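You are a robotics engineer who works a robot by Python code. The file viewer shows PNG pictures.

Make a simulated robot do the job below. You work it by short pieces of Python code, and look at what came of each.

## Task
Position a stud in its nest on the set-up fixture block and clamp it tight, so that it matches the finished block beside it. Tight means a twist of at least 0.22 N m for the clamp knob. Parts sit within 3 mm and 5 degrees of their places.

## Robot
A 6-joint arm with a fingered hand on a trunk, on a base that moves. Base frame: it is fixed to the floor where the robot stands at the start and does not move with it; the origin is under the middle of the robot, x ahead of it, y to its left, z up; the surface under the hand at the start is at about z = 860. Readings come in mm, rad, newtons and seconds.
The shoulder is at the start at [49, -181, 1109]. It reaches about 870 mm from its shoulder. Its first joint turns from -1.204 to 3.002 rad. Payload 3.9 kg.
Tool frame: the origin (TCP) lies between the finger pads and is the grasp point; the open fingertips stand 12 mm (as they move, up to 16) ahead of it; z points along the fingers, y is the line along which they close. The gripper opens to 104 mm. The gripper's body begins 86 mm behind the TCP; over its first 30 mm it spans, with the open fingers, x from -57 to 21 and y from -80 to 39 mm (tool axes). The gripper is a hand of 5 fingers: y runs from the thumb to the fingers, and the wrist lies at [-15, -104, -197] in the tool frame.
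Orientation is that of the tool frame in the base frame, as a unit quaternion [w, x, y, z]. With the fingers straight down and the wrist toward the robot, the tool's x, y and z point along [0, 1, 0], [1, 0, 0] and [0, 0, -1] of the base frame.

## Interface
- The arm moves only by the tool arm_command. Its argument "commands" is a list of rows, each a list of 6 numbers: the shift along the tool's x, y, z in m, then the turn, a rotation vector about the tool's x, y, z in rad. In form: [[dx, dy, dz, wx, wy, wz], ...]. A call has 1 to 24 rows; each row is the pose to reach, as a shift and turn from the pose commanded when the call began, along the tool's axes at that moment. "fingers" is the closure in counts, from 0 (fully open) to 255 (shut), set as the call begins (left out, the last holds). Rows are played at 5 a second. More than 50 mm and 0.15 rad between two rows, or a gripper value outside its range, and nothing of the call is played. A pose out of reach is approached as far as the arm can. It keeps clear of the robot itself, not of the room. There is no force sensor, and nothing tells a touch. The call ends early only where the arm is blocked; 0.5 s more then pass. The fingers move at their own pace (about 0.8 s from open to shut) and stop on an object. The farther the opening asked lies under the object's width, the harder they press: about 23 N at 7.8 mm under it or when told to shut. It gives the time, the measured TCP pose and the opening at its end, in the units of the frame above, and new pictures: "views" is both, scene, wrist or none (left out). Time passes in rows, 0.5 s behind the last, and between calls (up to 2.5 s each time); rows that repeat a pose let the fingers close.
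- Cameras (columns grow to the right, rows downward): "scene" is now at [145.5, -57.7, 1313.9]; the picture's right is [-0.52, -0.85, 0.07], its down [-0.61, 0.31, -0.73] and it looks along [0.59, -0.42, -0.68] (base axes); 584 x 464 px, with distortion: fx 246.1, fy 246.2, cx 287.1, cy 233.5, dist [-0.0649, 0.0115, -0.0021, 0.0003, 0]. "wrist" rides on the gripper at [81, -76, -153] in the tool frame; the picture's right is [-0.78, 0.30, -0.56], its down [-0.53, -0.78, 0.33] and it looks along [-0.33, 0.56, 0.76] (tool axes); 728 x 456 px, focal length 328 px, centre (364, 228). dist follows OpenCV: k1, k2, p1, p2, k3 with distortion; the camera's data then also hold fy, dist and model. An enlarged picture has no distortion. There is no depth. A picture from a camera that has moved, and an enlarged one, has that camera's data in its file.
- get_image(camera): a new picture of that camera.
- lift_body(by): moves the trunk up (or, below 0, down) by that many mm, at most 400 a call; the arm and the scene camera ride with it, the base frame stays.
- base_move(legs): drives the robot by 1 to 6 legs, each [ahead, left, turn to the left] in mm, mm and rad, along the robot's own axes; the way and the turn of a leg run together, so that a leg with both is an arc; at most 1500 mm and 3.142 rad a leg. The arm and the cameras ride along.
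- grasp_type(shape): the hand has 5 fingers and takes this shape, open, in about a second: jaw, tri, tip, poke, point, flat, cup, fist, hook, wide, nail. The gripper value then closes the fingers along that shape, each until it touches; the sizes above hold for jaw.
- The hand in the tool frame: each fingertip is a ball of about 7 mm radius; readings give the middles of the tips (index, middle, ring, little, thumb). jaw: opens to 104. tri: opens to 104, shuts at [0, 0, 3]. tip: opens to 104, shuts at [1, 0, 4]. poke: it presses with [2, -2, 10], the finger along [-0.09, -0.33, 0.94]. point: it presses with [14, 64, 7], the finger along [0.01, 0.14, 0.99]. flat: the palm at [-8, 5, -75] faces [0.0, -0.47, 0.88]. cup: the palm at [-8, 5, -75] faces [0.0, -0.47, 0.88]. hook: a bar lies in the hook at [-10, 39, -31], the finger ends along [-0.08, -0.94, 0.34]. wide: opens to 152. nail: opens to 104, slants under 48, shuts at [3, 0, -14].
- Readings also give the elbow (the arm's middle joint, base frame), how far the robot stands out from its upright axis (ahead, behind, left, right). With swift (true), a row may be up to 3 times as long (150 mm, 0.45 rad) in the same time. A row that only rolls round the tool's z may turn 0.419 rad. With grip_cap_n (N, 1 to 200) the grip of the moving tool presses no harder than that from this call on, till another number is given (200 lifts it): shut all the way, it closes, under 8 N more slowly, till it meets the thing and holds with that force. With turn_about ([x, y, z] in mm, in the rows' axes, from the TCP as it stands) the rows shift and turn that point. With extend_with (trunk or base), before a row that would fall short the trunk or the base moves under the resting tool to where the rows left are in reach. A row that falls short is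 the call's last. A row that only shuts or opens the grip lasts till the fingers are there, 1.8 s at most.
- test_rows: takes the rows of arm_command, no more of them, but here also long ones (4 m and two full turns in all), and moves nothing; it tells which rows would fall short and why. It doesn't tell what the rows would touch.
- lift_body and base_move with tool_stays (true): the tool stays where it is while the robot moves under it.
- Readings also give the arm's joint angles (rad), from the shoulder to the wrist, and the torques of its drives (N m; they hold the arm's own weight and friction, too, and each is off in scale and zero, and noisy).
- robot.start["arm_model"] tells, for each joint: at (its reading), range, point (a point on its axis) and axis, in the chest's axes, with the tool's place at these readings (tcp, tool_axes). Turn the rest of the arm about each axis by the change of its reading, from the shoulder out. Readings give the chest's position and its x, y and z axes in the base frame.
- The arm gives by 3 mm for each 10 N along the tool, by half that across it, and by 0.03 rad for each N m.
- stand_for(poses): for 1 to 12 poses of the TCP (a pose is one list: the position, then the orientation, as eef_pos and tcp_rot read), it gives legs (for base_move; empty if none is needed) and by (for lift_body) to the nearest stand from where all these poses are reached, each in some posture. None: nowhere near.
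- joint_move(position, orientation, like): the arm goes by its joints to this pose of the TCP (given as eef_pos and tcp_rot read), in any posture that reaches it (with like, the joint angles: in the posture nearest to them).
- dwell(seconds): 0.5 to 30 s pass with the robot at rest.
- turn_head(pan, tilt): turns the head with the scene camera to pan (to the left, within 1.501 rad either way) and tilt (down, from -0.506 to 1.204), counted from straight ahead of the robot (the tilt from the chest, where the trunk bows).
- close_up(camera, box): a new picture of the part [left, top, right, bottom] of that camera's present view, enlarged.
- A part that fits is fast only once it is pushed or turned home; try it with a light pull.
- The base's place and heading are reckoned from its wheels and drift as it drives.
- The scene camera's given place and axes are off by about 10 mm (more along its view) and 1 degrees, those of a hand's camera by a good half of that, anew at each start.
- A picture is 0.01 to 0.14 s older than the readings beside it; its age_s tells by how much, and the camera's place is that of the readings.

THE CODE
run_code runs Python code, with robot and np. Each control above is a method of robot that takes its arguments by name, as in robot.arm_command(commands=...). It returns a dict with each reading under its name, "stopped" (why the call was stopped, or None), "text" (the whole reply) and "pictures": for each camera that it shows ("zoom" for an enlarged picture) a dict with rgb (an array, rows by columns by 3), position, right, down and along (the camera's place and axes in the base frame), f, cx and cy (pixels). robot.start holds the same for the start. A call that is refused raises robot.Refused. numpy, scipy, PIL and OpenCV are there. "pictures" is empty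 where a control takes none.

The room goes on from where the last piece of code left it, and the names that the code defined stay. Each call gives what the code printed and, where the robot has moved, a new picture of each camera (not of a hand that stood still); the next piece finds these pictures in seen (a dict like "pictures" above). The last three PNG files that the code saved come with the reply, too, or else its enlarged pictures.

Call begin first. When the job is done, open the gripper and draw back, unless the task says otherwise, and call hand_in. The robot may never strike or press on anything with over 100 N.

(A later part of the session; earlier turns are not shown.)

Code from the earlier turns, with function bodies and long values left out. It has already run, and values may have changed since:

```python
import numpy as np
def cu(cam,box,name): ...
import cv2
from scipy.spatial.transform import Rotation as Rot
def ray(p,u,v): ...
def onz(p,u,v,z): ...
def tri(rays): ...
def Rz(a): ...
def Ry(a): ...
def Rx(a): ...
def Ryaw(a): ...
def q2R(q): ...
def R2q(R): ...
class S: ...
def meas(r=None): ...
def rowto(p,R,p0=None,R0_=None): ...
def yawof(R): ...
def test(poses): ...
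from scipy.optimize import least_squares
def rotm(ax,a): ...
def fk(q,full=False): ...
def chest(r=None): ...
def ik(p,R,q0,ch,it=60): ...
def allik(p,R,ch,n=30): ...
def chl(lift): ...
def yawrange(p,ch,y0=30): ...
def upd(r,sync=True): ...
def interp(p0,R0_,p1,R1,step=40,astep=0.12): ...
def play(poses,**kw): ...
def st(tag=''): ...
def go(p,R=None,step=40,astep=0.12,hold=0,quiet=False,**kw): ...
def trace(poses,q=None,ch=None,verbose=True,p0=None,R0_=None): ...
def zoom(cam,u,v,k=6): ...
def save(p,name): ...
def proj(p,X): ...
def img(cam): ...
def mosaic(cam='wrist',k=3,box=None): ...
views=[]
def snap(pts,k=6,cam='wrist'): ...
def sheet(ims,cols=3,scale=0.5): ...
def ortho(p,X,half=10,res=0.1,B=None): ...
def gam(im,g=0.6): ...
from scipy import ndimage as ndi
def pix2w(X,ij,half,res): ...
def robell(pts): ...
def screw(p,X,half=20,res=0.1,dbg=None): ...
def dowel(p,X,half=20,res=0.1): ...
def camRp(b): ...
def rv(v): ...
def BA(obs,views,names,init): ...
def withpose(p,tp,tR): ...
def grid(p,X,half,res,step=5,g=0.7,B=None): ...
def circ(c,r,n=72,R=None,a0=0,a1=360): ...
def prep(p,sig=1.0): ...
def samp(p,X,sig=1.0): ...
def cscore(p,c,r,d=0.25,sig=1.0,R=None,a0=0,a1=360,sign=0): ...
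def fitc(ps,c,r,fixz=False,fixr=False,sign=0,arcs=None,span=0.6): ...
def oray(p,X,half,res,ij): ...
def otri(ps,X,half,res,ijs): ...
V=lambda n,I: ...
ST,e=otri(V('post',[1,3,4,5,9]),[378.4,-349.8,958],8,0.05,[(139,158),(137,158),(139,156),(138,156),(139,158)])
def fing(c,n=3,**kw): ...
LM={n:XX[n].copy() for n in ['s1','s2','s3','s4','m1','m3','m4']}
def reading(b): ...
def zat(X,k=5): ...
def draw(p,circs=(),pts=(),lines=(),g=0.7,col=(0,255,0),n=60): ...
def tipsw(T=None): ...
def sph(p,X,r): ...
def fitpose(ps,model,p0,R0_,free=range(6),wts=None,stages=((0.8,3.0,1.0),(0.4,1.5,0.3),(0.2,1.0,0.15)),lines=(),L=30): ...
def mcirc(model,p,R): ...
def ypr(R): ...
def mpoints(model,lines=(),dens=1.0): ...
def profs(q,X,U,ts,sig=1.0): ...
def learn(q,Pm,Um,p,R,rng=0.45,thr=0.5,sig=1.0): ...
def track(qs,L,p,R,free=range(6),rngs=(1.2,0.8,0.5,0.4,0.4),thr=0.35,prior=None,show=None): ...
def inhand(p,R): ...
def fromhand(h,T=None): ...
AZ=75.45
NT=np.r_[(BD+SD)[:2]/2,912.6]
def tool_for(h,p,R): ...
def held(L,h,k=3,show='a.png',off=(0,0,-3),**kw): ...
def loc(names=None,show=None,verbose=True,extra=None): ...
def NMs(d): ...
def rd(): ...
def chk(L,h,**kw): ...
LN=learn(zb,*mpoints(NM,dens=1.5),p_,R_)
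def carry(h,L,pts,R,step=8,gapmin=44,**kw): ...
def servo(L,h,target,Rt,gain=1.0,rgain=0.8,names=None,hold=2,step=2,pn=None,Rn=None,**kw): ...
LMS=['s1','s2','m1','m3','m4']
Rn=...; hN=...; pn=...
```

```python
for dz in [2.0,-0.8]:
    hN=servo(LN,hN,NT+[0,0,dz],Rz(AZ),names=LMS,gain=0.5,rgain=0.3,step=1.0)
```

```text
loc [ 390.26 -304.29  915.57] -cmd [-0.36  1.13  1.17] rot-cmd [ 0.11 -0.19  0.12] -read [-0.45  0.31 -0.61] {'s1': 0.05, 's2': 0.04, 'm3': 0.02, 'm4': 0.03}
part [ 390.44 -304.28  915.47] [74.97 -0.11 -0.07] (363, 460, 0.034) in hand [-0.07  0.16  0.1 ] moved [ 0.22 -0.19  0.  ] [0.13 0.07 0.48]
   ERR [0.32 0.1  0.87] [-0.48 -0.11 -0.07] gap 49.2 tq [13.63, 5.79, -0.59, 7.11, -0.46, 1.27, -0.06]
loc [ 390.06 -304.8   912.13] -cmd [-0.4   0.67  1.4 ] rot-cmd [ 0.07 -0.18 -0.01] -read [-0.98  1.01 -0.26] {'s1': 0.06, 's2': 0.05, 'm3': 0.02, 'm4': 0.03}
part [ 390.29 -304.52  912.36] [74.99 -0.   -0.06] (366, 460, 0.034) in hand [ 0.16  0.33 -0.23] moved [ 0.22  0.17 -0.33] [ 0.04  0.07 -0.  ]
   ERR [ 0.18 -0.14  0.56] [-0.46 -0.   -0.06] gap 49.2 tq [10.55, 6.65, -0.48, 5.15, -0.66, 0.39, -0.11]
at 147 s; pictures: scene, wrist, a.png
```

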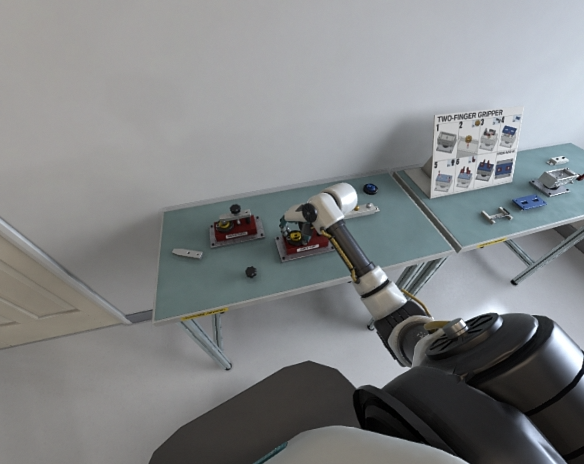

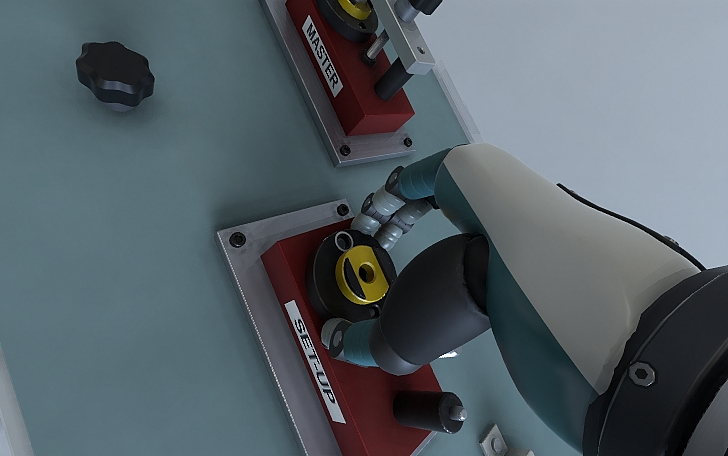

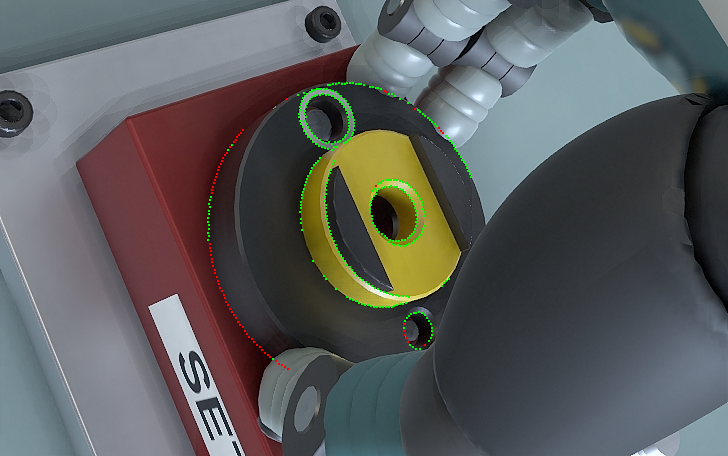

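```python
fing(110,2);fing(90,2)
go(S.p+[0,0,20],step=6,quiet=True);go([S.p[0],S.p[1],985],step=20,hold=1)
loc(LMS)
z=zat(NT,3.5);pn,Rn,inf=track(z,LN,NT,Rz(AZ),show='a.png');print(pn,ypr(Rn),inf)
NS,NSR=pn,Rn
z=zat([537,-128,925],6);save(gam(z['rgb']),'b.png')
```

```text
p [ 390.6 -306.3  987.2] err [ 0.14 -0.83  2.2 ] rot err deg [-0.11 -0.08 -0.05] yaw 25.1 gap 66.9 q [ 0.28  0.51  0.    1.94  0.73 -1.51 -0.19] t 151.3
loc [ 389.34 -306.36  986.12] -cmd [-1.12 -0.89  1.12] rot-cmd [-0.05 -0.07 -0.04] -read [-0.73  0.19 -0.62] {'s1': 0.02, 's2': 0.04, 'm1': 0.02, 'm3': 0.02, 'm4': 0.05}
[ 390.07 -304.48  912.73] [74.89  0.13  0.  ] (352, 460, 0.036)
at 151 s; pictures: scene, wrist, a.png, b.png
```

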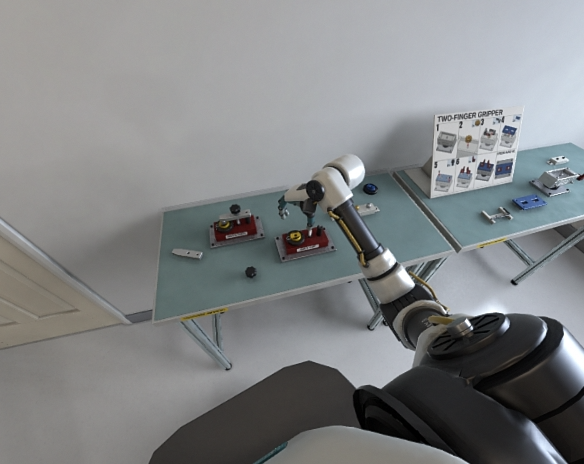

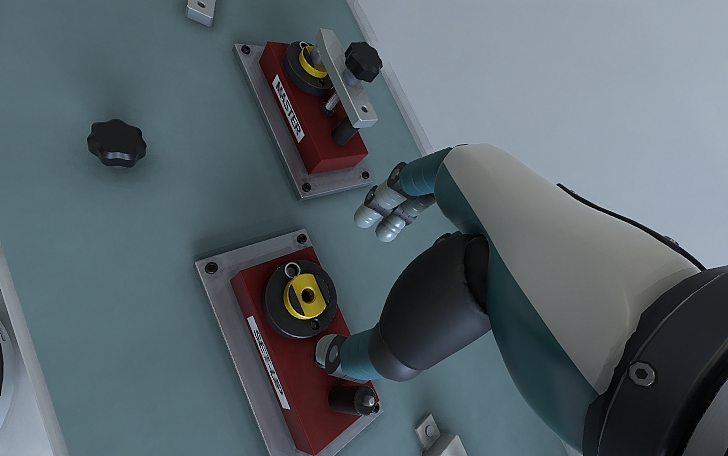

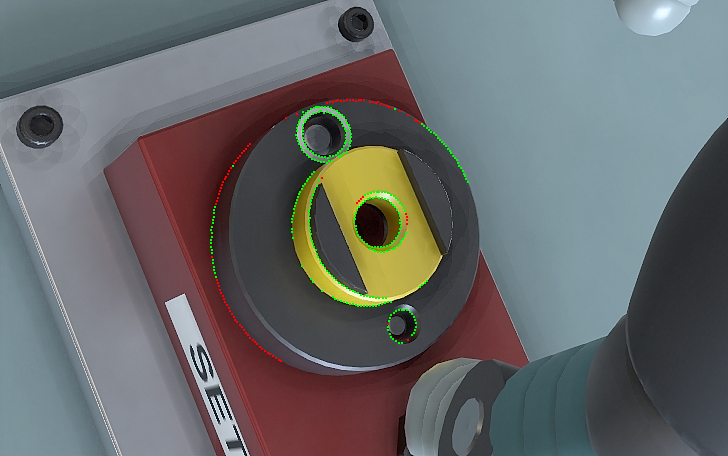

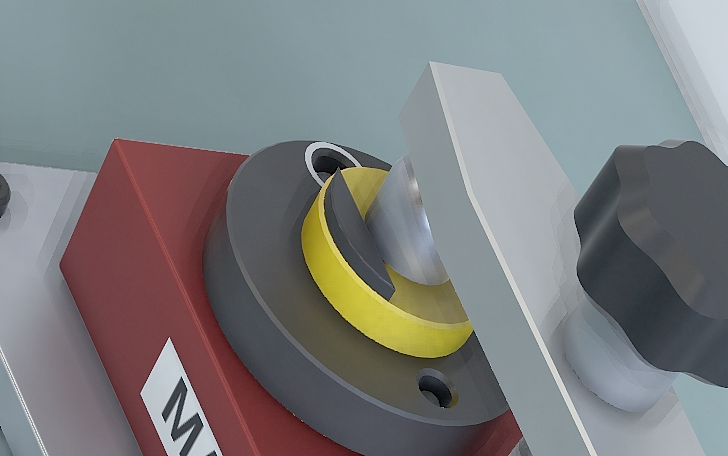

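```python
path=[([390,-306,1020],Ryaw(25)),([400,-500,1010],Ryaw(-10)),([400,-600,960],Ryaw(-15)),([410,-600,960],Ryaw(35)),([400,-605,900],Ryaw(35))]
trace(path);t=test(path);print(t.split('\n')[0])
sv=[]
if 'every row' in t:
    go(*path[0],quiet=True)
    for p,R in path[1:4]:
        go(p,R,hold=2);loc(['s2','s3','s4','m3','m4']);sv.append(zat([402,-602,895],5))
    save(sheet([gam(q['rgb']) for q in sv],2,1),'a.png')
```

```text
-> [ 390 -306 1020] 25 [ 0.34  0.53  0.    1.96  0.76 -1.59 -0.15] 0.0 True
-> [ 400 -500 1010] -10 [ 0.29  0.85  0.    1.65  0.72 -1.28  0.24] 0.0001 True
-> [ 400 -600  960] -15 [ 0.41  0.85  0.    1.23  0.77 -1.09  0.01] 0.0 True
-> [ 410 -600  960] 35 [ 0.96  0.77  0.    0.53  1.03 -1.47 -1.32] 0.1142 False
-> [ 400 -605  900] 35 [ 0.85  0.75  0.    0.53  1.11 -1.41 -1.38] 0.1902 False
would fall short: row 4, 5 (row 4: the arm is stretched; short by 2.0 mm and 0.157 rad; the last pose is in reach with the trunk moved by -100.0 mm; with extend_with the robot looks for a place from which the rows are in reach)
at 151 s; pictures: scene, wrist
```

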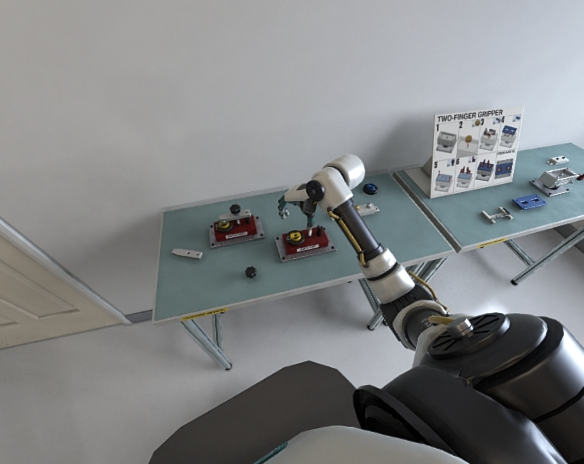

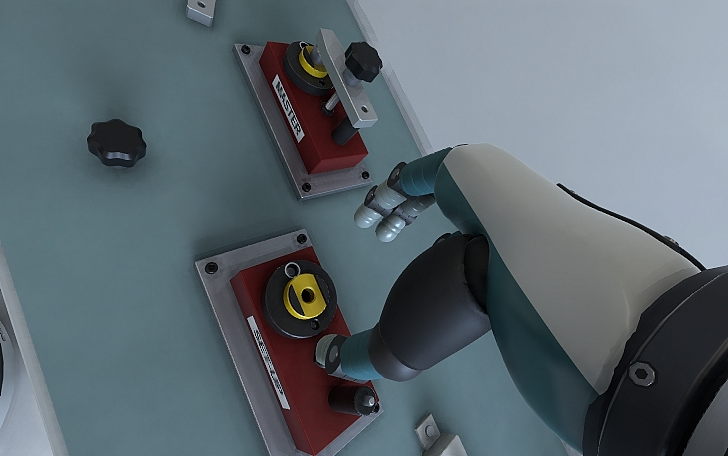

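```python
path=[([390,-306,1020],Ryaw(25)),([400,-520,1010],Ryaw(-60)),([400,-600,960],Ryaw(-55)),([400,-600,960],Ryaw(5)),([400,-605,935],Ryaw(-15)),([400,-605,890],Ryaw(-15))]
trace(path);t=test(path);print(t.split('\n')[0])
sv=[]
if 'every row' in t:
    go(*path[0],quiet=True)
    for p,R in path[1:5]:
        go(p,R,hold=2);loc(['s2','s3','s4']);sv.append(zat([402,-602,895],5))
    save(sheet([gam(q['rgb']) for q in sv],2,1),'a.png')
```

```text
-> [ 390 -306 1020] 25 [ 0.34  0.53  0.    1.96  0.76 -1.59 -0.15] 0.0 True
-> [ 400 -520 1010] -60 [ 0.47  0.56  0.    1.51  0.01 -1.6   0.89] 0.0 True
-> [ 400 -600  960] -55 [ 0.47  0.67  0.    1.23  0.16 -1.28  0.77] 0.0001 True
-> [ 400 -600  960] 5 [ 0.54  0.87  0.    1.06  1.03 -1.16 -0.51] 0.0 True
-> [ 400 -605  935] -15 [ 0.42  0.81  0.    1.15  0.76 -1.04 -0.05] 0.0 True
-> [ 400 -605  890] -15 [ 0.45  0.75  0.    1.02  0.74 -0.94 -0.13] 0.0001 True
every row is in reach
 p [ 400.9 -520.1 1009.4] err [ 0.9 -0.1 -0.6] rot err deg [ 0.16  0.28 -0.23] yaw -60.2 gap 66.9 q [ 0.47  0.56  0.    1.52  0.   -1.61  0.89] t 155.2
loc [ 401.75 -520.26 1008.71] -cmd [ 1.75 -0.26 -1.29] rot-cmd [ 0.1   0.2  -0.32] -read [ 1.06  0.25 -0.07] {'s4': 0.02}
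 p [ 397.6 -598.6  959. ] err [-2.4  1.4 -1. ] rot err deg [ 0.    0.   -0.31] yaw -55.3 gap 66.9 q [ 0.44  0.68  0.    1.27  0.17 -1.3   0.79] t 156.6
loc [ 397.72 -598.39  959.2 ] -cmd [-2.28  1.61 -0.8 ] rot-cmd [ 0.04 -0.04 -0.28] -read [0. 0. 0.] {}
 p [ 401.4 -601.   960.4] err [ 1.4 -1.   0.4] rot err deg [-0.08  0.08 -0.06] yaw 4.9 gap 66.9 q [ 0.52  0.88  0.    1.09  1.04 -1.17 -0.49] t 159.5
loc [ 400.84 -599.88  960.26] -cmd [0.84 0.12 0.26] rot-cmd [ 0.01  0.05 -0.  ] -read [0.47 0.68 0.45] {'s4': 0.02}
 p [ 401.5 -603.9  934.8] err [ 1.5  1.1 -0.2] rot err deg [ 0.32 -0.04 -0.11] yaw -15.1 gap 66.9 q [ 0.4   0.83  0.    1.19  0.77 -1.04 -0.02] t 160.6
loc [ 400.81 -604.77  934.92] -cmd [ 0.81  0.23 -0.08] rot-cmd [ 0.29 -0.13 -0.12] -read [0. 0. 0.] {}
at 161 s; pictures: scene, wrist, a.png
```

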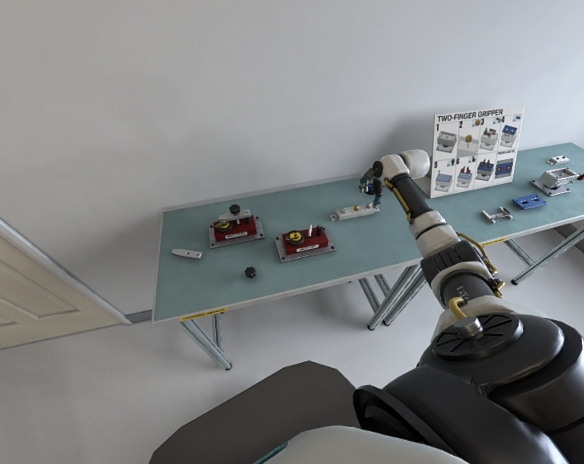

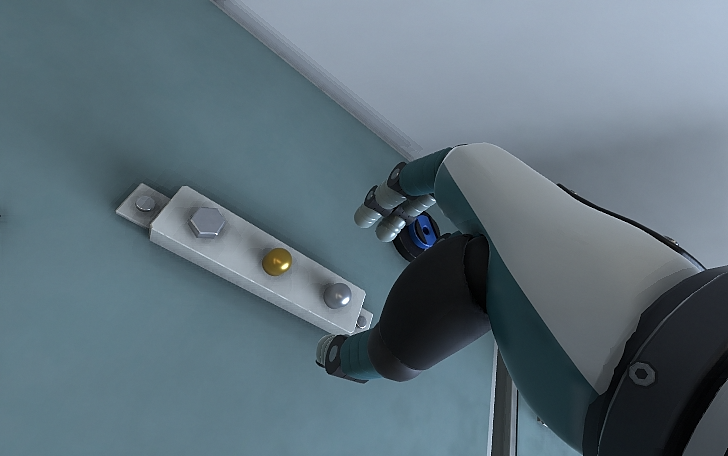

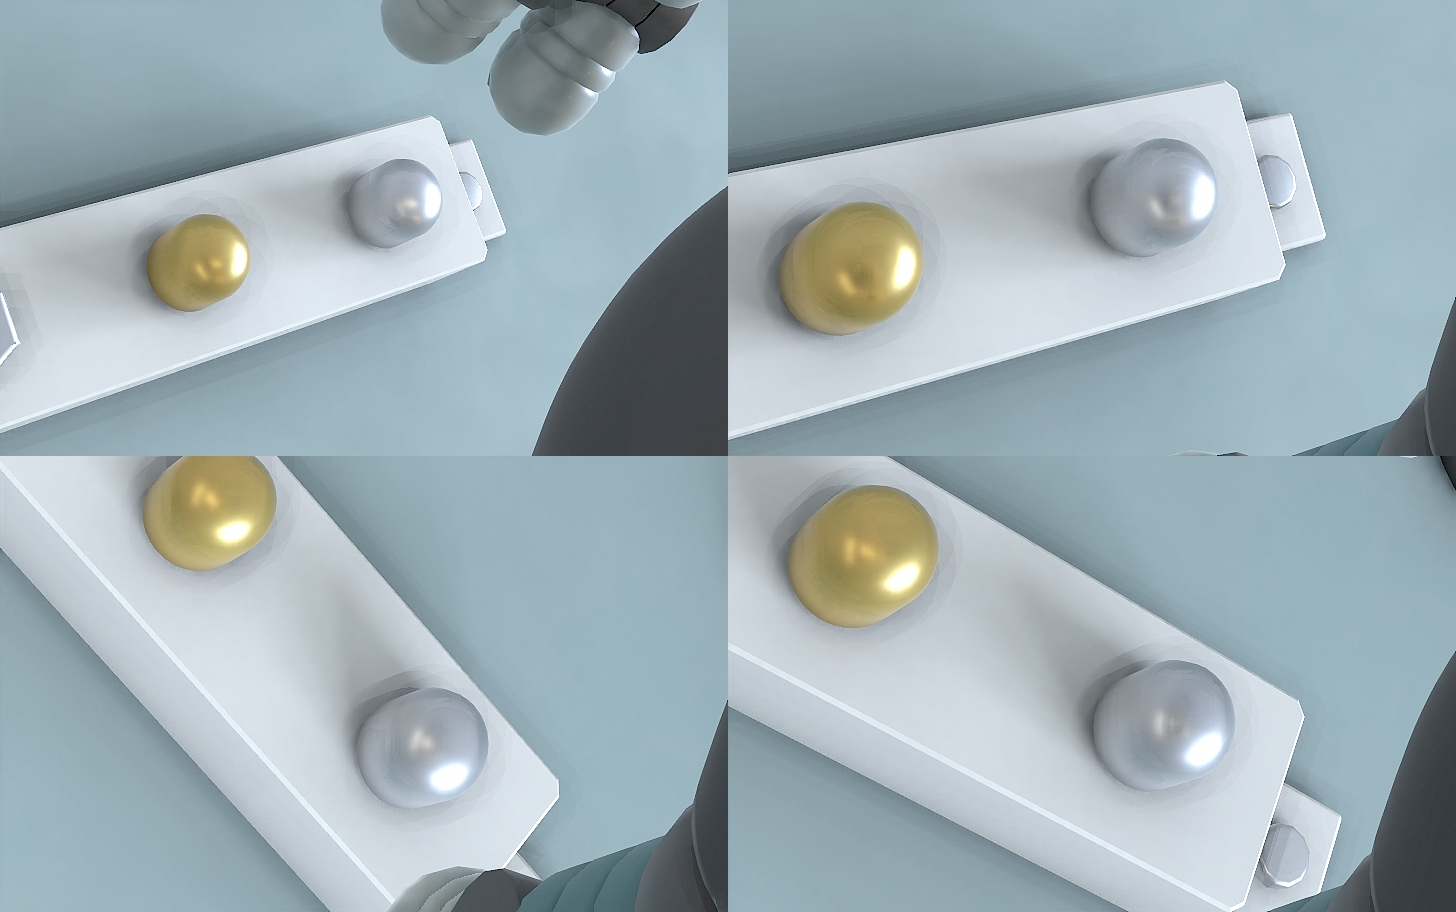

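```python
def studpts(c,r,h,hd,R=np.eye(3)):
    prof=[(r,0)]+[(r*np.cos(a),h+hd*np.sin(a)) for a in np.linspace(0,np.pi/2,14)]
    return np.vstack([circ([0,0,z],rr,72)[0] for rr,z in prof])@R.T+c
bbs=[(349,159,441,248),(1090-728,138,1216-728,256),(357,688-456,488,807-456),(1093-728,660-456,1234-728,791-456)]
old=[(views[0]['c']['dome'],(329,195,402,265)),(views[1]['c']['dome'],(1031-728,221,1119-728,305)),(views[8]['c']['dome'],(310,626-456,377,696-456))]
def f(x):
    P_=studpts(x[:3],x[3],x[4],x[5]);o=[]
    for q,bb in list(zip(sv,bbs))+old:
        uv=proj(q,P_)-0.5;sc=np.linalg.norm(q['position']-x[:3])/q['f']
        e=(np.r_[uv.min(0),uv.max(0)]-bb)*sc
        m=np.array([e[0]+e[2],e[1]+e[3]])/2;d=np.array([e[2]-e[0],e[3]-e[1]])
        o+=list(m/0.4)+list(d/0.15)
    return np.array(o)
s=least_squares(f,[403,-602,886,9,7,9]);print(s.x,np.round(s.fun.reshape(-1,4)*[.4,.4,.15,.15],2))
# rack top corners
print(tri([ray(sv[0],431.5,116.5),ray(sv[1],1225.5-728,82),ray(sv[2],559,779-456),ray(sv[3],1299-728,701-456)]))
STUD=s.x.copy()
save(sheet([draw(q,[(STUD[:3],STUD[3]),(STUD[:3]+[0,0,STUD[4]],STUD[3])],pts=[STUD[:3]+[0,0,STUD[4]+STUD[5]]],n=24) for q in sv],2,1),'a.png')
```

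```text
[ 401.55 -616.98  882.66    8.17    8.85    6.75] [[ 0.29 -0.19  0.48 -0.01]
 [-0.75 -0.4   0.    0.02]
 [-0.4   0.11 -0.28  0.15]
 [ 0.07 -0.2  -0.14 -0.07]
 [-0.11  0.36  0.06  0.03]
 [ 0.22  0.25 -0.06  0.  ]
 [ 0.03 -0.11  0.22 -0.36]]
(array([ 411.82, -642.12,  882.59]), [np.float64(0.6703231526398348), np.float64(0.700228039167989), np.float64(0.5238458000359578), np.float64(0.18615719023856866)])
at 161 s; pictures: a.png
```

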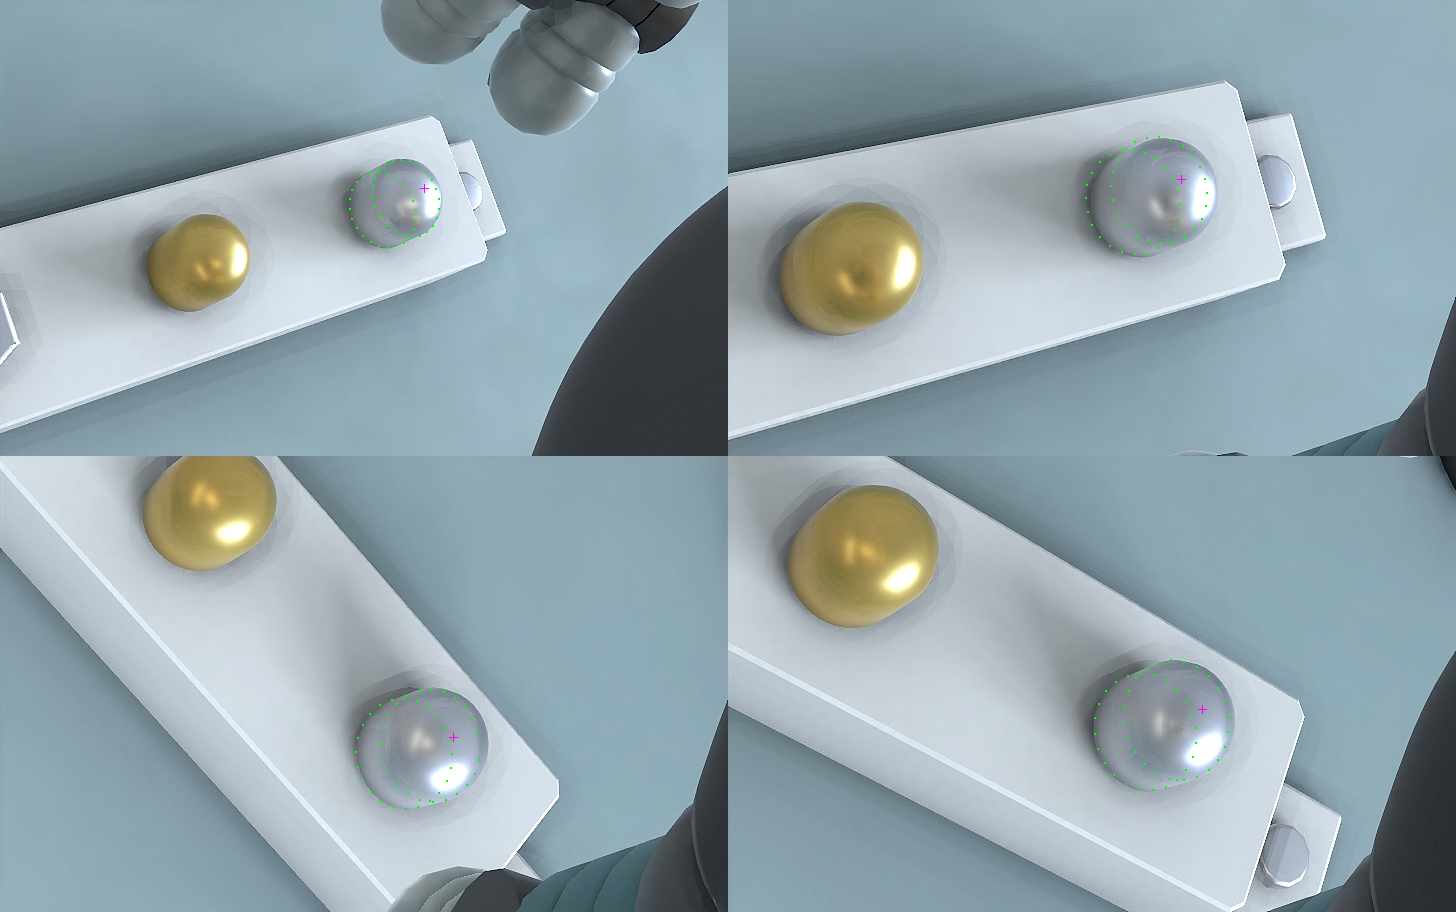

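```python
SC=np.array([401.55,-617.0,882.55])
Rg=Ryaw(-15)@Rx(-1.0)
tgt=SC+[0,0,11.5]-Rg@[0,1.3,0]
fing(170,2,grip_cap_n=7)
go(tgt+[0,0,30],Rg,step=10,quiet=True);go(tgt+[0,0,8],step=6,quiet=True);go(tgt+[0,0,1.0],step=2.5,hold=2)
rd();z=zat(SC+[0,0,8],5);print(S.T[0]-tgt,inhand(SC,np.eye(3))[0],S.last['fingertips'],S.last['joint torques'])
save(draw(z,[(SC,8.1),(SC+[0,0,8],8.1)],n=24),'a.png')
sc=img('scene');u,v=proj(sc,SC)[0];save(gam(zoom('scene',u,v,6)['rgb']),'b.png')
```

```text
p [ 401.4 -615.5  894.1] err [ 1.11  1.16 -0.93] rot err deg [-0.03  0.02 -0.11] yaw -15.1 gap 34.8 q [ 0.45  0.77  0.    1.02  0.77 -0.93 -0.14] t 165.1
[1.54 0.78 0.09] [-1.16 -0.18 11.56] [[8.3, 24.2, 4.0], [-7.7, 23.2, 3.8], [-24.8, -6.6, -54.4], [-36.1, -7.8, -61.8], [-0.2, -25.6, 2.5]] [12.16, 13.46, -0.51, 5.81, -0.75, 0.65, -0.01]
at 165 s; pictures: scene, wrist, a.png, b.png
```

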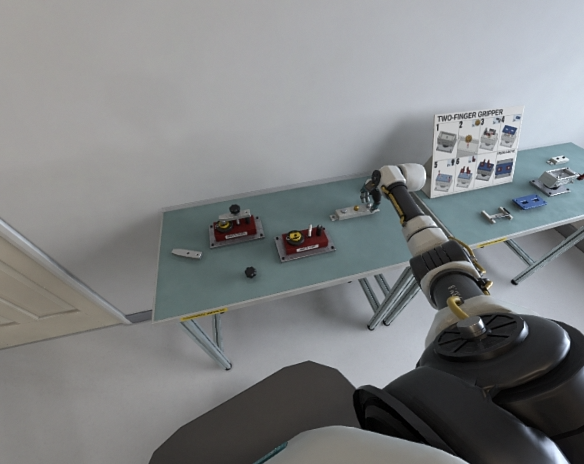

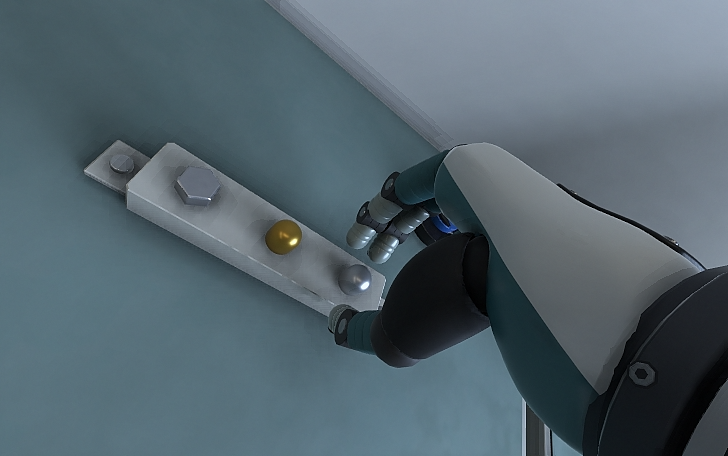

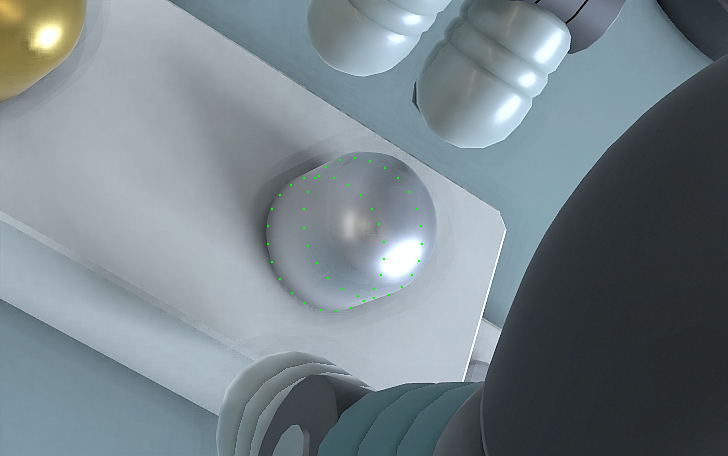

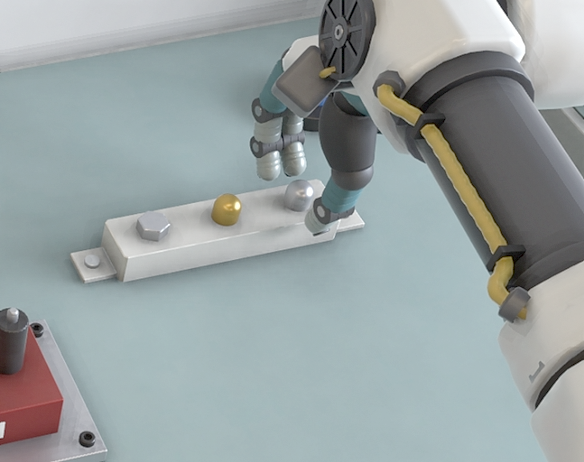

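```python
from scipy.spatial import ConvexHull
def revpts(prof,n=72): return np.vstack([circ([0,0,z],rr,n)[0] for rr,z in prof])
HEAD=revpts([(8.1,0)]+[(8.1*np.cos(a),8+8*np.sin(a)) for a in np.linspace(0,np.pi/2,16)])
def hullpts(q,Pm,p,R,n=90):
    uv=proj(q,p+Pm@R.T);h=ConvexHull(uv).vertices;v=uv[h];P3=Pm[h]
    seg=np.roll(v,-1,0)-v;ln=np.linalg.norm(seg,axis=1);cum=np.r_[0,np.cumsum(ln)]
    s=np.linspace(0,cum[-1],n,endpoint=False);k=np.searchsorted(cum,s,'right')-1;t=(s-cum[k])/ln[k]
    X=P3[k]+t[:,None]*(np.roll(P3,-1,0)[k]-P3[k]);nn=np.c_[seg[k,1],-seg[k,0]]/ln[k][:,None]
    u2=proj(q,p+X@R.T);nn*=np.sign(np.einsum('ij,ij->i',nn,u2-u2.mean(0)))[:,None]
    return X,u2,nn
def siltrack(q,parts,p,R,free=(0,1,2),rngs=(1.2,0.8,0.5,0.35),prior=None,show=None,thr=0.03,mask=None):
    p=np.array(p,float);free=list(free);pi,Ri=p.copy(),R.copy();I=prep(q,1.0)
    for rng in rngs:
        sc=((p-q['position'])@q['along'])/q['f'];Xs=[];Us=[];Ns=[]
        hs=[hullpts(q,Pm,p,R) for Pm in parts]
        for i,(X,u,nn) in enumerate(hs):
            ok=np.ones(len(X),bool)
            for j,(X2,u2,_) in enumerate(hs):
                if j!=i: ok&=np.array([cv2.pointPolygonTest(u2.astype(np.float32),(float(a),float(b)),True)<-3 for a,b in u])
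            if mask is not None: ok&=mask(u)
            Xs.append(X[ok]);Us.append(u[ok]);Ns.append(nn[ok])
        X,u,nn=map(np.vstack,(Xs,Us,Ns))
        ts=np.arange(-rng/sc,rng/sc,0.25);G=u[:,None]+ts[None,:,None]*nn[:,None]-0.5
        pr=np.stack([ndi.map_coordinates(I[...,c],[G[...,1],G[...,0]],order=1,mode='nearest') for c in range(3)],2)
        m=np.linalg.norm(np.gradient(pr,0.25,axis=1),axis=2);k=(m*np.exp(-0.5*(ts*sc/rng)**2)).argmax(1);i=np.arange(len(k));ok=m[i,k]>thr
        E=u+ts[k][:,None]*nn
        def res(y):
            w=np.zeros(6);w[free]=y;p2=p+w[:3];R2=rv(w[3:]/15)@R
            o=np.einsum('ij,ij->i',proj(q,p2+X[ok]@R2.T)-E[ok],nn[ok])*sc
            if prior: o=np.r_[o,(p2-pi)*prior[0],Rot.from_matrix(R2@Ri.T).as_rotvec()*prior[1]]
            return o
        s=least_squares(res,np.zeros(len(free)),loss='cauchy',f_scale=max(0.05,rng/5));w=np.zeros(6);w[free]=s.x;p=p+w[:3];R=rv(w[3:]/15)@R
    if show:
        im=gam(q['rgb'],0.7).copy()
        for (a,b),o in zip(proj(q,p+X@R.T)-0.5,ok):
            if 0<=a<im.shape[1]-2 and 0<=b<im.shape[0]-2: im[int(b):int(b)+2,int(a):int(a)+2]=(0,255,0) if o else (255,0,0)
        save(im,show)
    r=np.abs(s.fun);return p,R,(int((r<0.15).sum()),len(X),round(float(np.median(r)),3))
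p_,R_,inf=siltrack(z,[HEAD],SC,np.eye(3),free=(0,1));print(p_,inf,inhand(p_,R_)[0])
h=inhand(p_,R_)[0]
go(S.p+S.R@np.r_[h[0]-0,h[1]-1.3,0],hold=2)
rd();z=zat(SC+[0,0,8],5);p_,R_,inf=siltrack(z,[HEAD],SC,np.eye(3),free=(0,1),show='a.png');print(p_,inf,inhand(p_,R_)[0])
```

```text
[ 402.03 -617.05  882.55] (56, 90, 0.101) [-1.09  0.3  11.57]
 p [ 400.3 -617.1  893.6] err [ 1.26  0.35 -1.41] rot err deg [-0.01  0.18 -0.11] yaw -15.1 gap 34.8 q [ 0.45  0.78  0.    1.02  0.77 -0.93 -0.14] t 165.8
[ 401.34 -617.14  882.55] (60, 90, 0.087) [ 0.87  0.82 10.88]
at 166 s; pictures: scene, wrist, a.png
```

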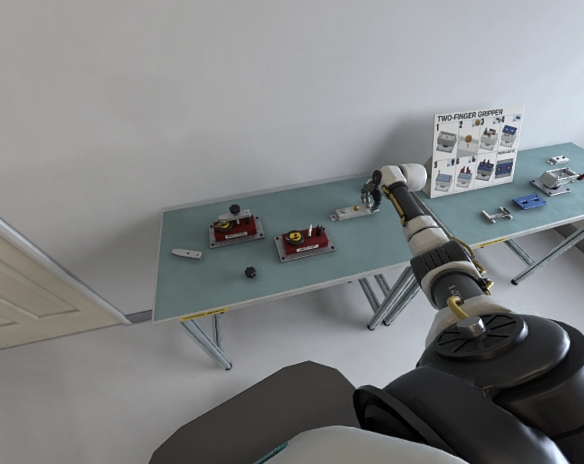

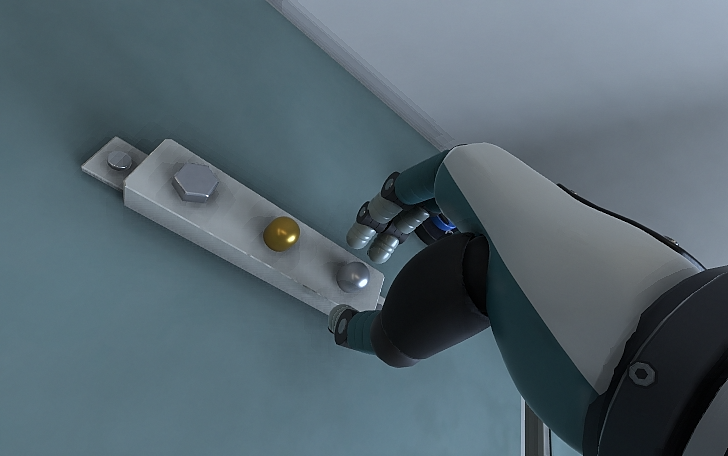

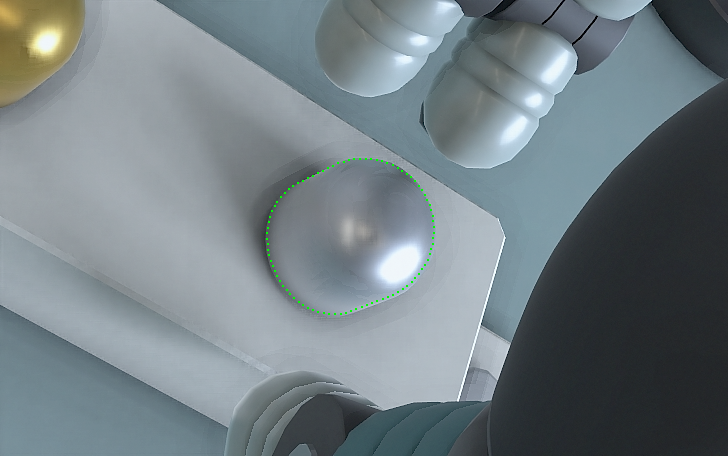

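```python
hS=inhand(p_,R_)
for c in [200,255]:
    r=fing(c,5,grip_cap_n=7);print(c,r['finger_gap'],r['fingertips'])
rd();z=zat(fromhand(hS)[0]+[0,0,6],5);save(draw(z,[(fromhand(hS)[0],8.1)],n=24),'a.png')
go(S.p+[0,0,6],step=2,hold=1);print(S.last['fingertips'])
rd();z=zat(fromhand(hS)[0]+[0,0,4],5);save(draw(z,[(fromhand(hS)[0],8.1)],n=24),'b.png')
sc=img('scene');u,v=proj(sc,SC)[0];save(gam(zoom('scene',u,v,6)['rgb']),'c.png')
```

```text
200 21.4 [[9.1, 18.3, 4.3], [-7.7, 18.2, 3.8], [-24.8, -6.6, -54.4], [-37.1, -8.2, -62.1], [0.3, -19.3, 3.1]]
255 9.5 [[8.7, 10.4, 4.9], [-9.2, 9.1, 4.1], [-25.2, -5.4, -64.2], [-36.6, -7.4, -70.0], [0.0, -11.8, 2.7]]
 p [ 399.5 -618.3  899. ] err [ 0.46 -0.85 -2.01] rot err deg [-0.01  0.18 -0.11] yaw -15.1 gap 9.5 q [ 0.43  0.79  0.    1.04  0.78 -0.95 -0.13] t 170.3
[[8.7, 10.4, 4.9], [-9.2, 9.1, 4.1], [-25.1, -4.8, -64.6], [-36.5, -6.2, -70.7], [0.0, -11.8, 2.7]]
at 170 s; pictures: scene, wrist, a.png, b.png, c.png
```

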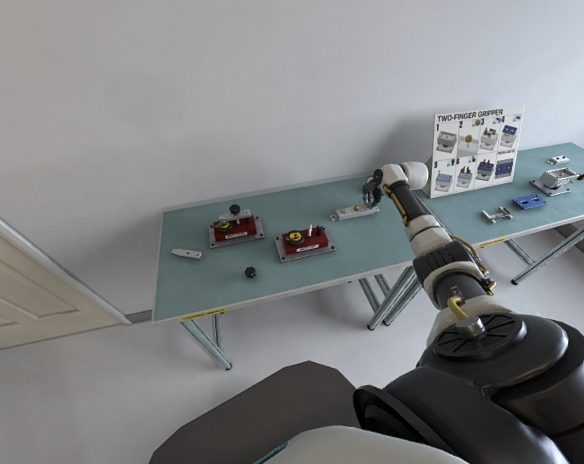

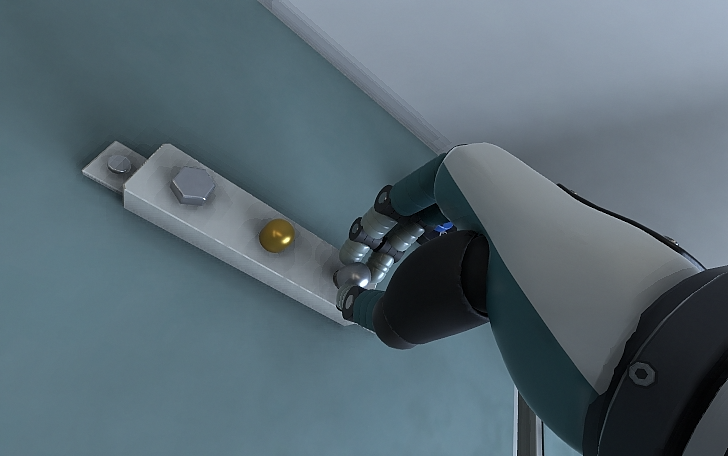

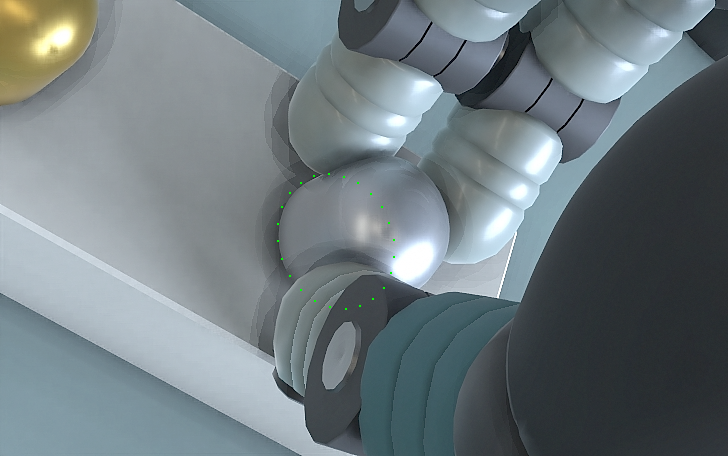

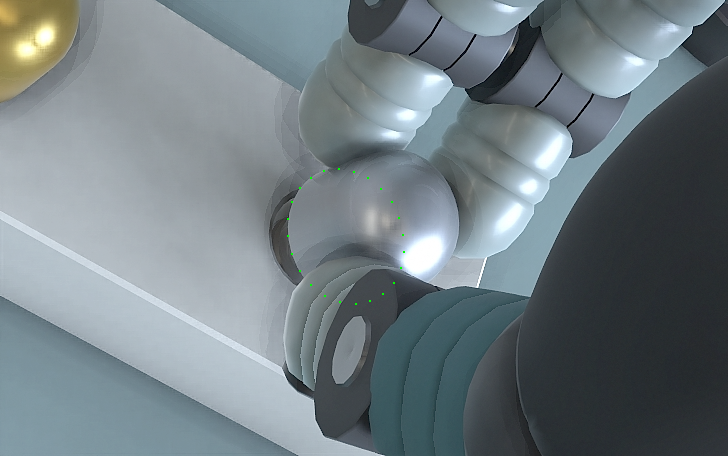

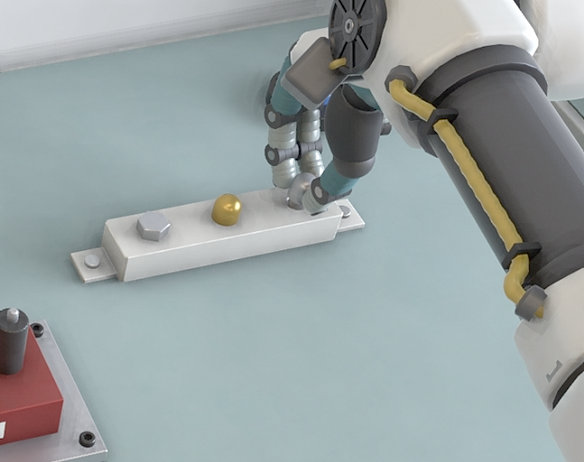

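```python
go(S.p+[0,0,24],step=3,hold=1);print(S.last['fingertips'])
rd();z=zat(fromhand(hS)[0]+[0,0,0],5);save(draw(z,[(fromhand(hS)[0],8.1)],n=24),'b.png')
sc=img('scene');u,v=proj(sc,SC+[0,0,20])[0];save(gam(zoom('scene',u,v,6)['rgb']),'c.png')
```

```text
p [ 397.9 -617.8  925.7] err [-1.14 -0.35  0.69] rot err deg [-0.03  0.02 -0.11] yaw -15.1 gap 9.5 q [ 0.41  0.83  0.    1.12  0.79 -1.   -0.07] t 172.4
[[8.7, 10.4, 4.9], [-9.2, 9.1, 4.1], [-25.1, -4.8, -64.6], [-36.5, -6.2, -70.7], [0.0, -11.8, 2.7]]
at 172 s; pictures: scene, wrist, b.png, c.png
```

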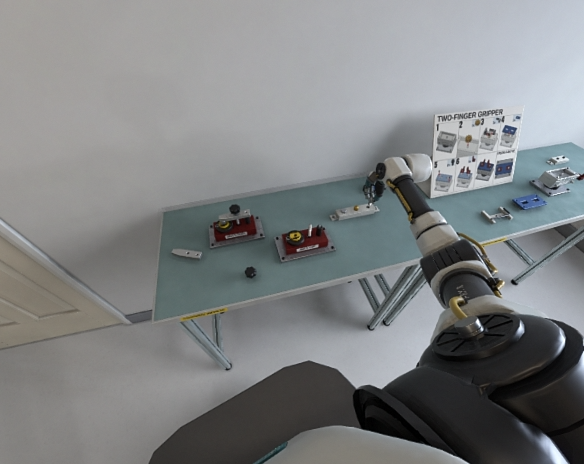

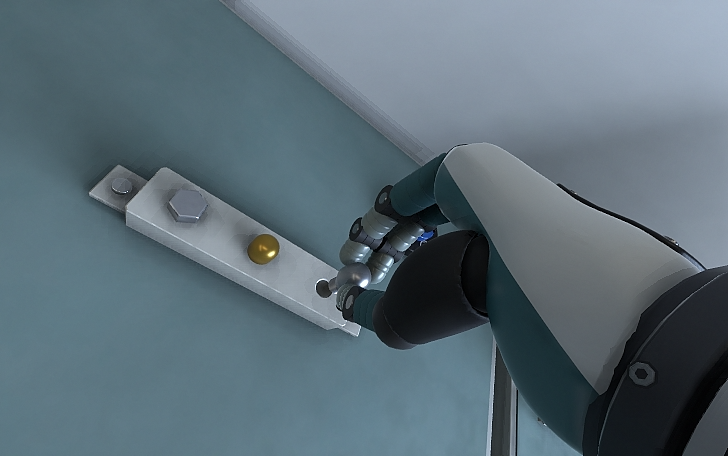

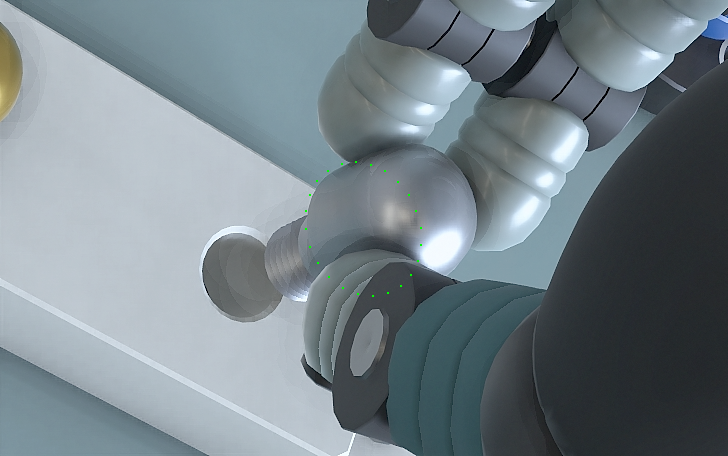

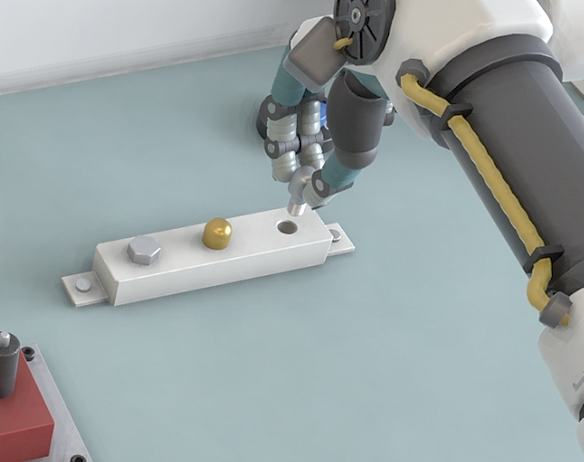

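```python
Rp=Ryaw(30)@Rx(-1.0)
path=[([398,-617,942],S.R),([455,-480,942],S.R),([460,-330,945],Ryaw(15)@Rx(-1.0)),([440,-300,962],Rp),([NS[0]-1,NS[1]-1,962],Rp)]
trace(path);t=test(path);print(t.split('\n')[0])
if 'every row' in t:
    for p,R in path:
        go(p,R,step=10,astep=0.04,quiet=True);print(S.last['finger_gap'],S.last['fingertips'])
        if abs(S.last['finger_gap']-9.5)>2: break
    fing(255,2)
    loc(LMS);z=zat(fromhand(hS)[0]+[0,0,-3],5);save(draw(z,[(fromhand(hS)[0],8.1)],n=24),'b.png')
    sc=img('scene');u,v=proj(sc,[390,-304,925])[0];zs=zoom('scene',u,v,6);save(gam(zs['rgb']),'c.png')
```

```text
-> [ 398 -617  942] -15 [ 0.42  0.85  0.    1.14  0.8  -1.02 -0.07] 0.0 True
-> [ 455 -480  942] -15 [ 0.45  0.56  0.    1.37  0.42 -1.19  0.15] 0.0 True
-> [ 460 -330  945] 15 [ 0.44  0.37  0.    1.57  0.53 -1.36 -0.24] 0.0 True
-> [ 440 -300  962] 30 [ 0.43  0.39  0.    1.66  0.7  -1.48 -0.42] 0.0 True
-> [ 389.07 -305.48  962.  ] 30 [ 0.25  0.51  0.    1.88  0.79 -1.45 -0.31] 0.0001 True
every row is in reach
10.1 [[8.2, 11.3, 3.6], [-9.2, 9.1, 4.1], [-25.9, -4.2, -64.5], [-36.5, -6.2, -70.7], [-0.1, -13.2, 2.6]]
10.2 [[8.2, 11.3, 3.6], [-9.2, 9.1, 4.1], [-25.9, -4.2, -64.5], [-36.5, -6.2, -70.7], [-0.9, -12.8, 2.4]]
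10.9 [[8.2, 11.3, 3.6], [-9.2, 9.1, 4.1], [-25.9, -4.2, -64.5], [-36.5, -6.2, -70.7], [0.0, -13.7, 1.9]]
10.8 [[8.2, 11.3, 3.6], [-9.2, 9.1, 4.1], [-25.9, -4.2, -64.5], [-36.5, -6.2, -70.7], [0.0, -13.7, 1.9]]
9.4 [[8.2, 11.3, 3.6], [-9.2, 9.1, 4.1], [-25.9, -4.2, -64.5], [-36.5, -6.2, -70.7], [0.1, -12.4, 2.9]]
loc [ 389.56 -305.76  961.55] -cmd [ 0.48 -0.27 -0.45] rot-cmd [ 0.02  0.2  -0.11] -read [-0.62  0.66  0.01] {'s1': 0.04, 's2': 0.03, 'm1': 0.01, 'm3': 0.01}
at 185 s; pictures: scene, wrist, b.png, c.png
```

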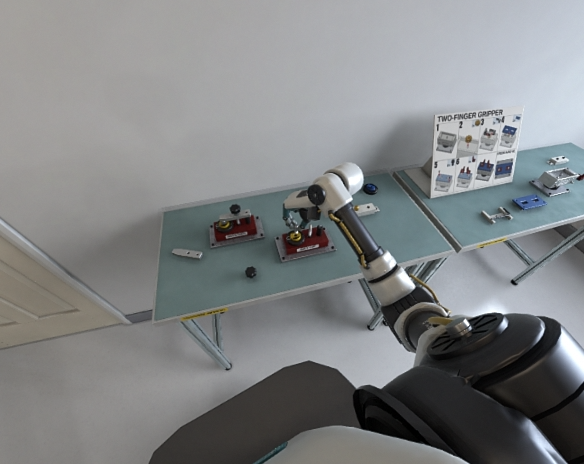

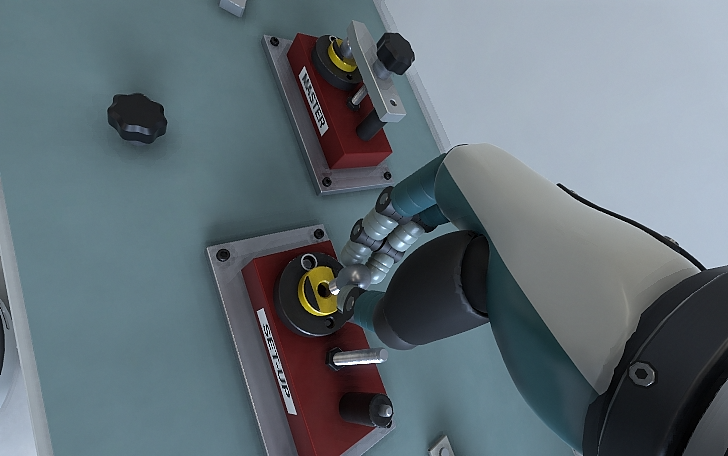

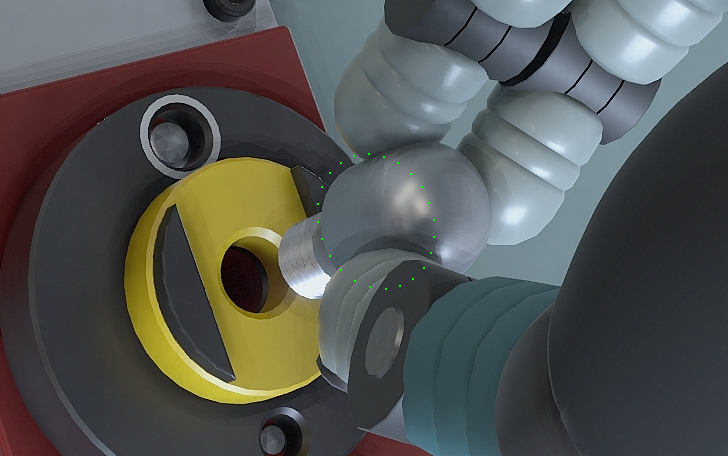

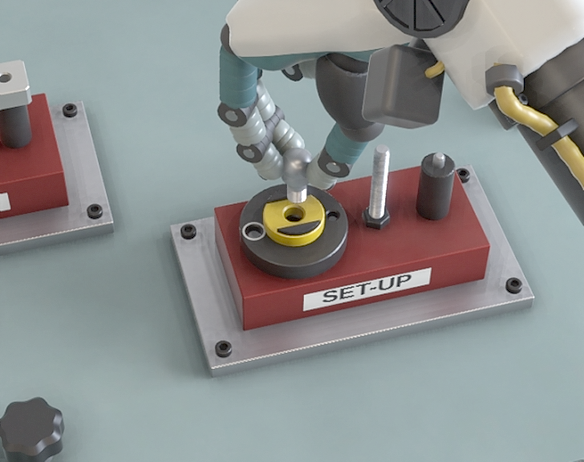

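```python
def setcam(p,pos,C):
    q=dict(p);q['position']=pos;q['right'],q['down'],q['along']=C.T;return q
def pnp(p,pairs,w=(5,0.01)):
    pos,C=camRp(p)
    def res(x):
        q=setcam(p,pos+x[:3],rv(x[3:])@C)
        return np.r_[np.concatenate([proj(q,X)[0]-uv for X,uv in pairs])/0.3,x[:3]/w[0],x[3:]/w[1]]
    s=least_squares(res,np.zeros(6),loss='soft_l1',f_scale=2,x_scale=[1,1,1,.001,.001,.001])
    return setcam(p,pos+s.x[:3],rv(s.x[3:])@C),s
ringS=NS+NSR@[21.45,0,0]
pairs=[(LM['s1'],(223.5,349.5)),(LM['s2'],(188.5,231.5)),(LM['s3'],(514.5,285.5)),(LM['m3'],(95.5,211.5)),(LM['m4'],(70.5,110.5)),(ringS,(253.5,231.5))]
zc,s=pnp(zs,pairs,(15,0.03));print(s.x,np.round(s.fun*0.3,1))
dbg=[];pairs=[(LM[n],screw(zc,LM[n],half=11,dbg=dbg)) for n in ['s1','s2','s3','m3','m4']]
f_=fitc([zc],ringS,6.02,fixz=True,fixr=True,sign=-1);pairs.append((ringS,proj(zc,f_[:3])[0]))
f_=fitc([zc],ST,3.0,fixz=True,fixr=True,span=0.3);pairs.append((ST,proj(zc,f_[:3])[0]))
zc,s=pnp(zs,pairs,(15,0.03));print(s.x,np.round(s.fun*0.3,2))
# constant offset of the head camera, in its own axes
gp,gC=camRp(zs);cp2,cC=camRp(zc);SOFF=(gC.T@(cp2-gp),gC.T@cC);print(SOFF[0],np.degrees(Rot.from_matrix(SOFF[1]).as_rotvec()))
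def crop(p,X,half=60,k=4):
    u,v=proj(p,X)[0];u0,v0=int(u-half),int(v-half)
    q={a:b for a,b in p.items() if not a.startswith('_s')}
    M=np.float32([[k,0,-k*u0+(k-1)/2],[0,k,-k*v0+(k-1)/2]])
    q['rgb']=cv2.warpAffine(p['rgb'],M,(2*half*k,2*half*k),flags=cv2.INTER_CUBIC);q['f']=p['f']*k;q['cx']=(p['cx']-u0)*k;q['cy']=(p['cy']-v0)*k
    if 'fy' in q: q['fy']=p['fy']*k
    return q
ps_,Rs_=fromhand(hS);print(ps_,ypr(Rs_))
cz=crop(zc,ps_-[0,0,8],45,7)
def studc(p,R,L=16,rs=4.8): return [(p,8.1,R),(p+R@[0,0,8],8.1,R),(p+R@[0,0,-L],rs,R)]
save(draw(cz,studc(ps_,Rs_)+[(NS+[0,0,7.9],6.3)],pts=[ps_+Rs_@[0,0,16]],n=24),'a.png')
save(draw(z,studc(ps_,Rs_)+[(NS+[0,0,7.9],6.3)],n=24),'b.png')
```

```text
[  7.01 -14.88  -7.85   0.03   0.01  -0.  ] [-0.1 -0.   0.3  0.3 -0.1 -0.1 -0.3  0.3  0.1 -0.2  0.2 -0.2  0.1 -0.3 -0.2  0.3  0.1 -0. ]
[ 8.81 -9.35 -6.91  0.02  0.01 -0.01] [  0.04   0.26   0.1    0.09  -0.42   0.16   0.15   0.11   0.01  -0.3    0.07   0.31  -0.01 -30.67   0.18  -0.19  -0.14   0.2    0.12  -0.05]
[ 3.98 -4.69 13.23] [-1.17 -0.3   0.67]
[ 389.97 -304.49  950.69] [44.95  0.12 -0.06]
at 185 s; pictures: a.png, b.png
```

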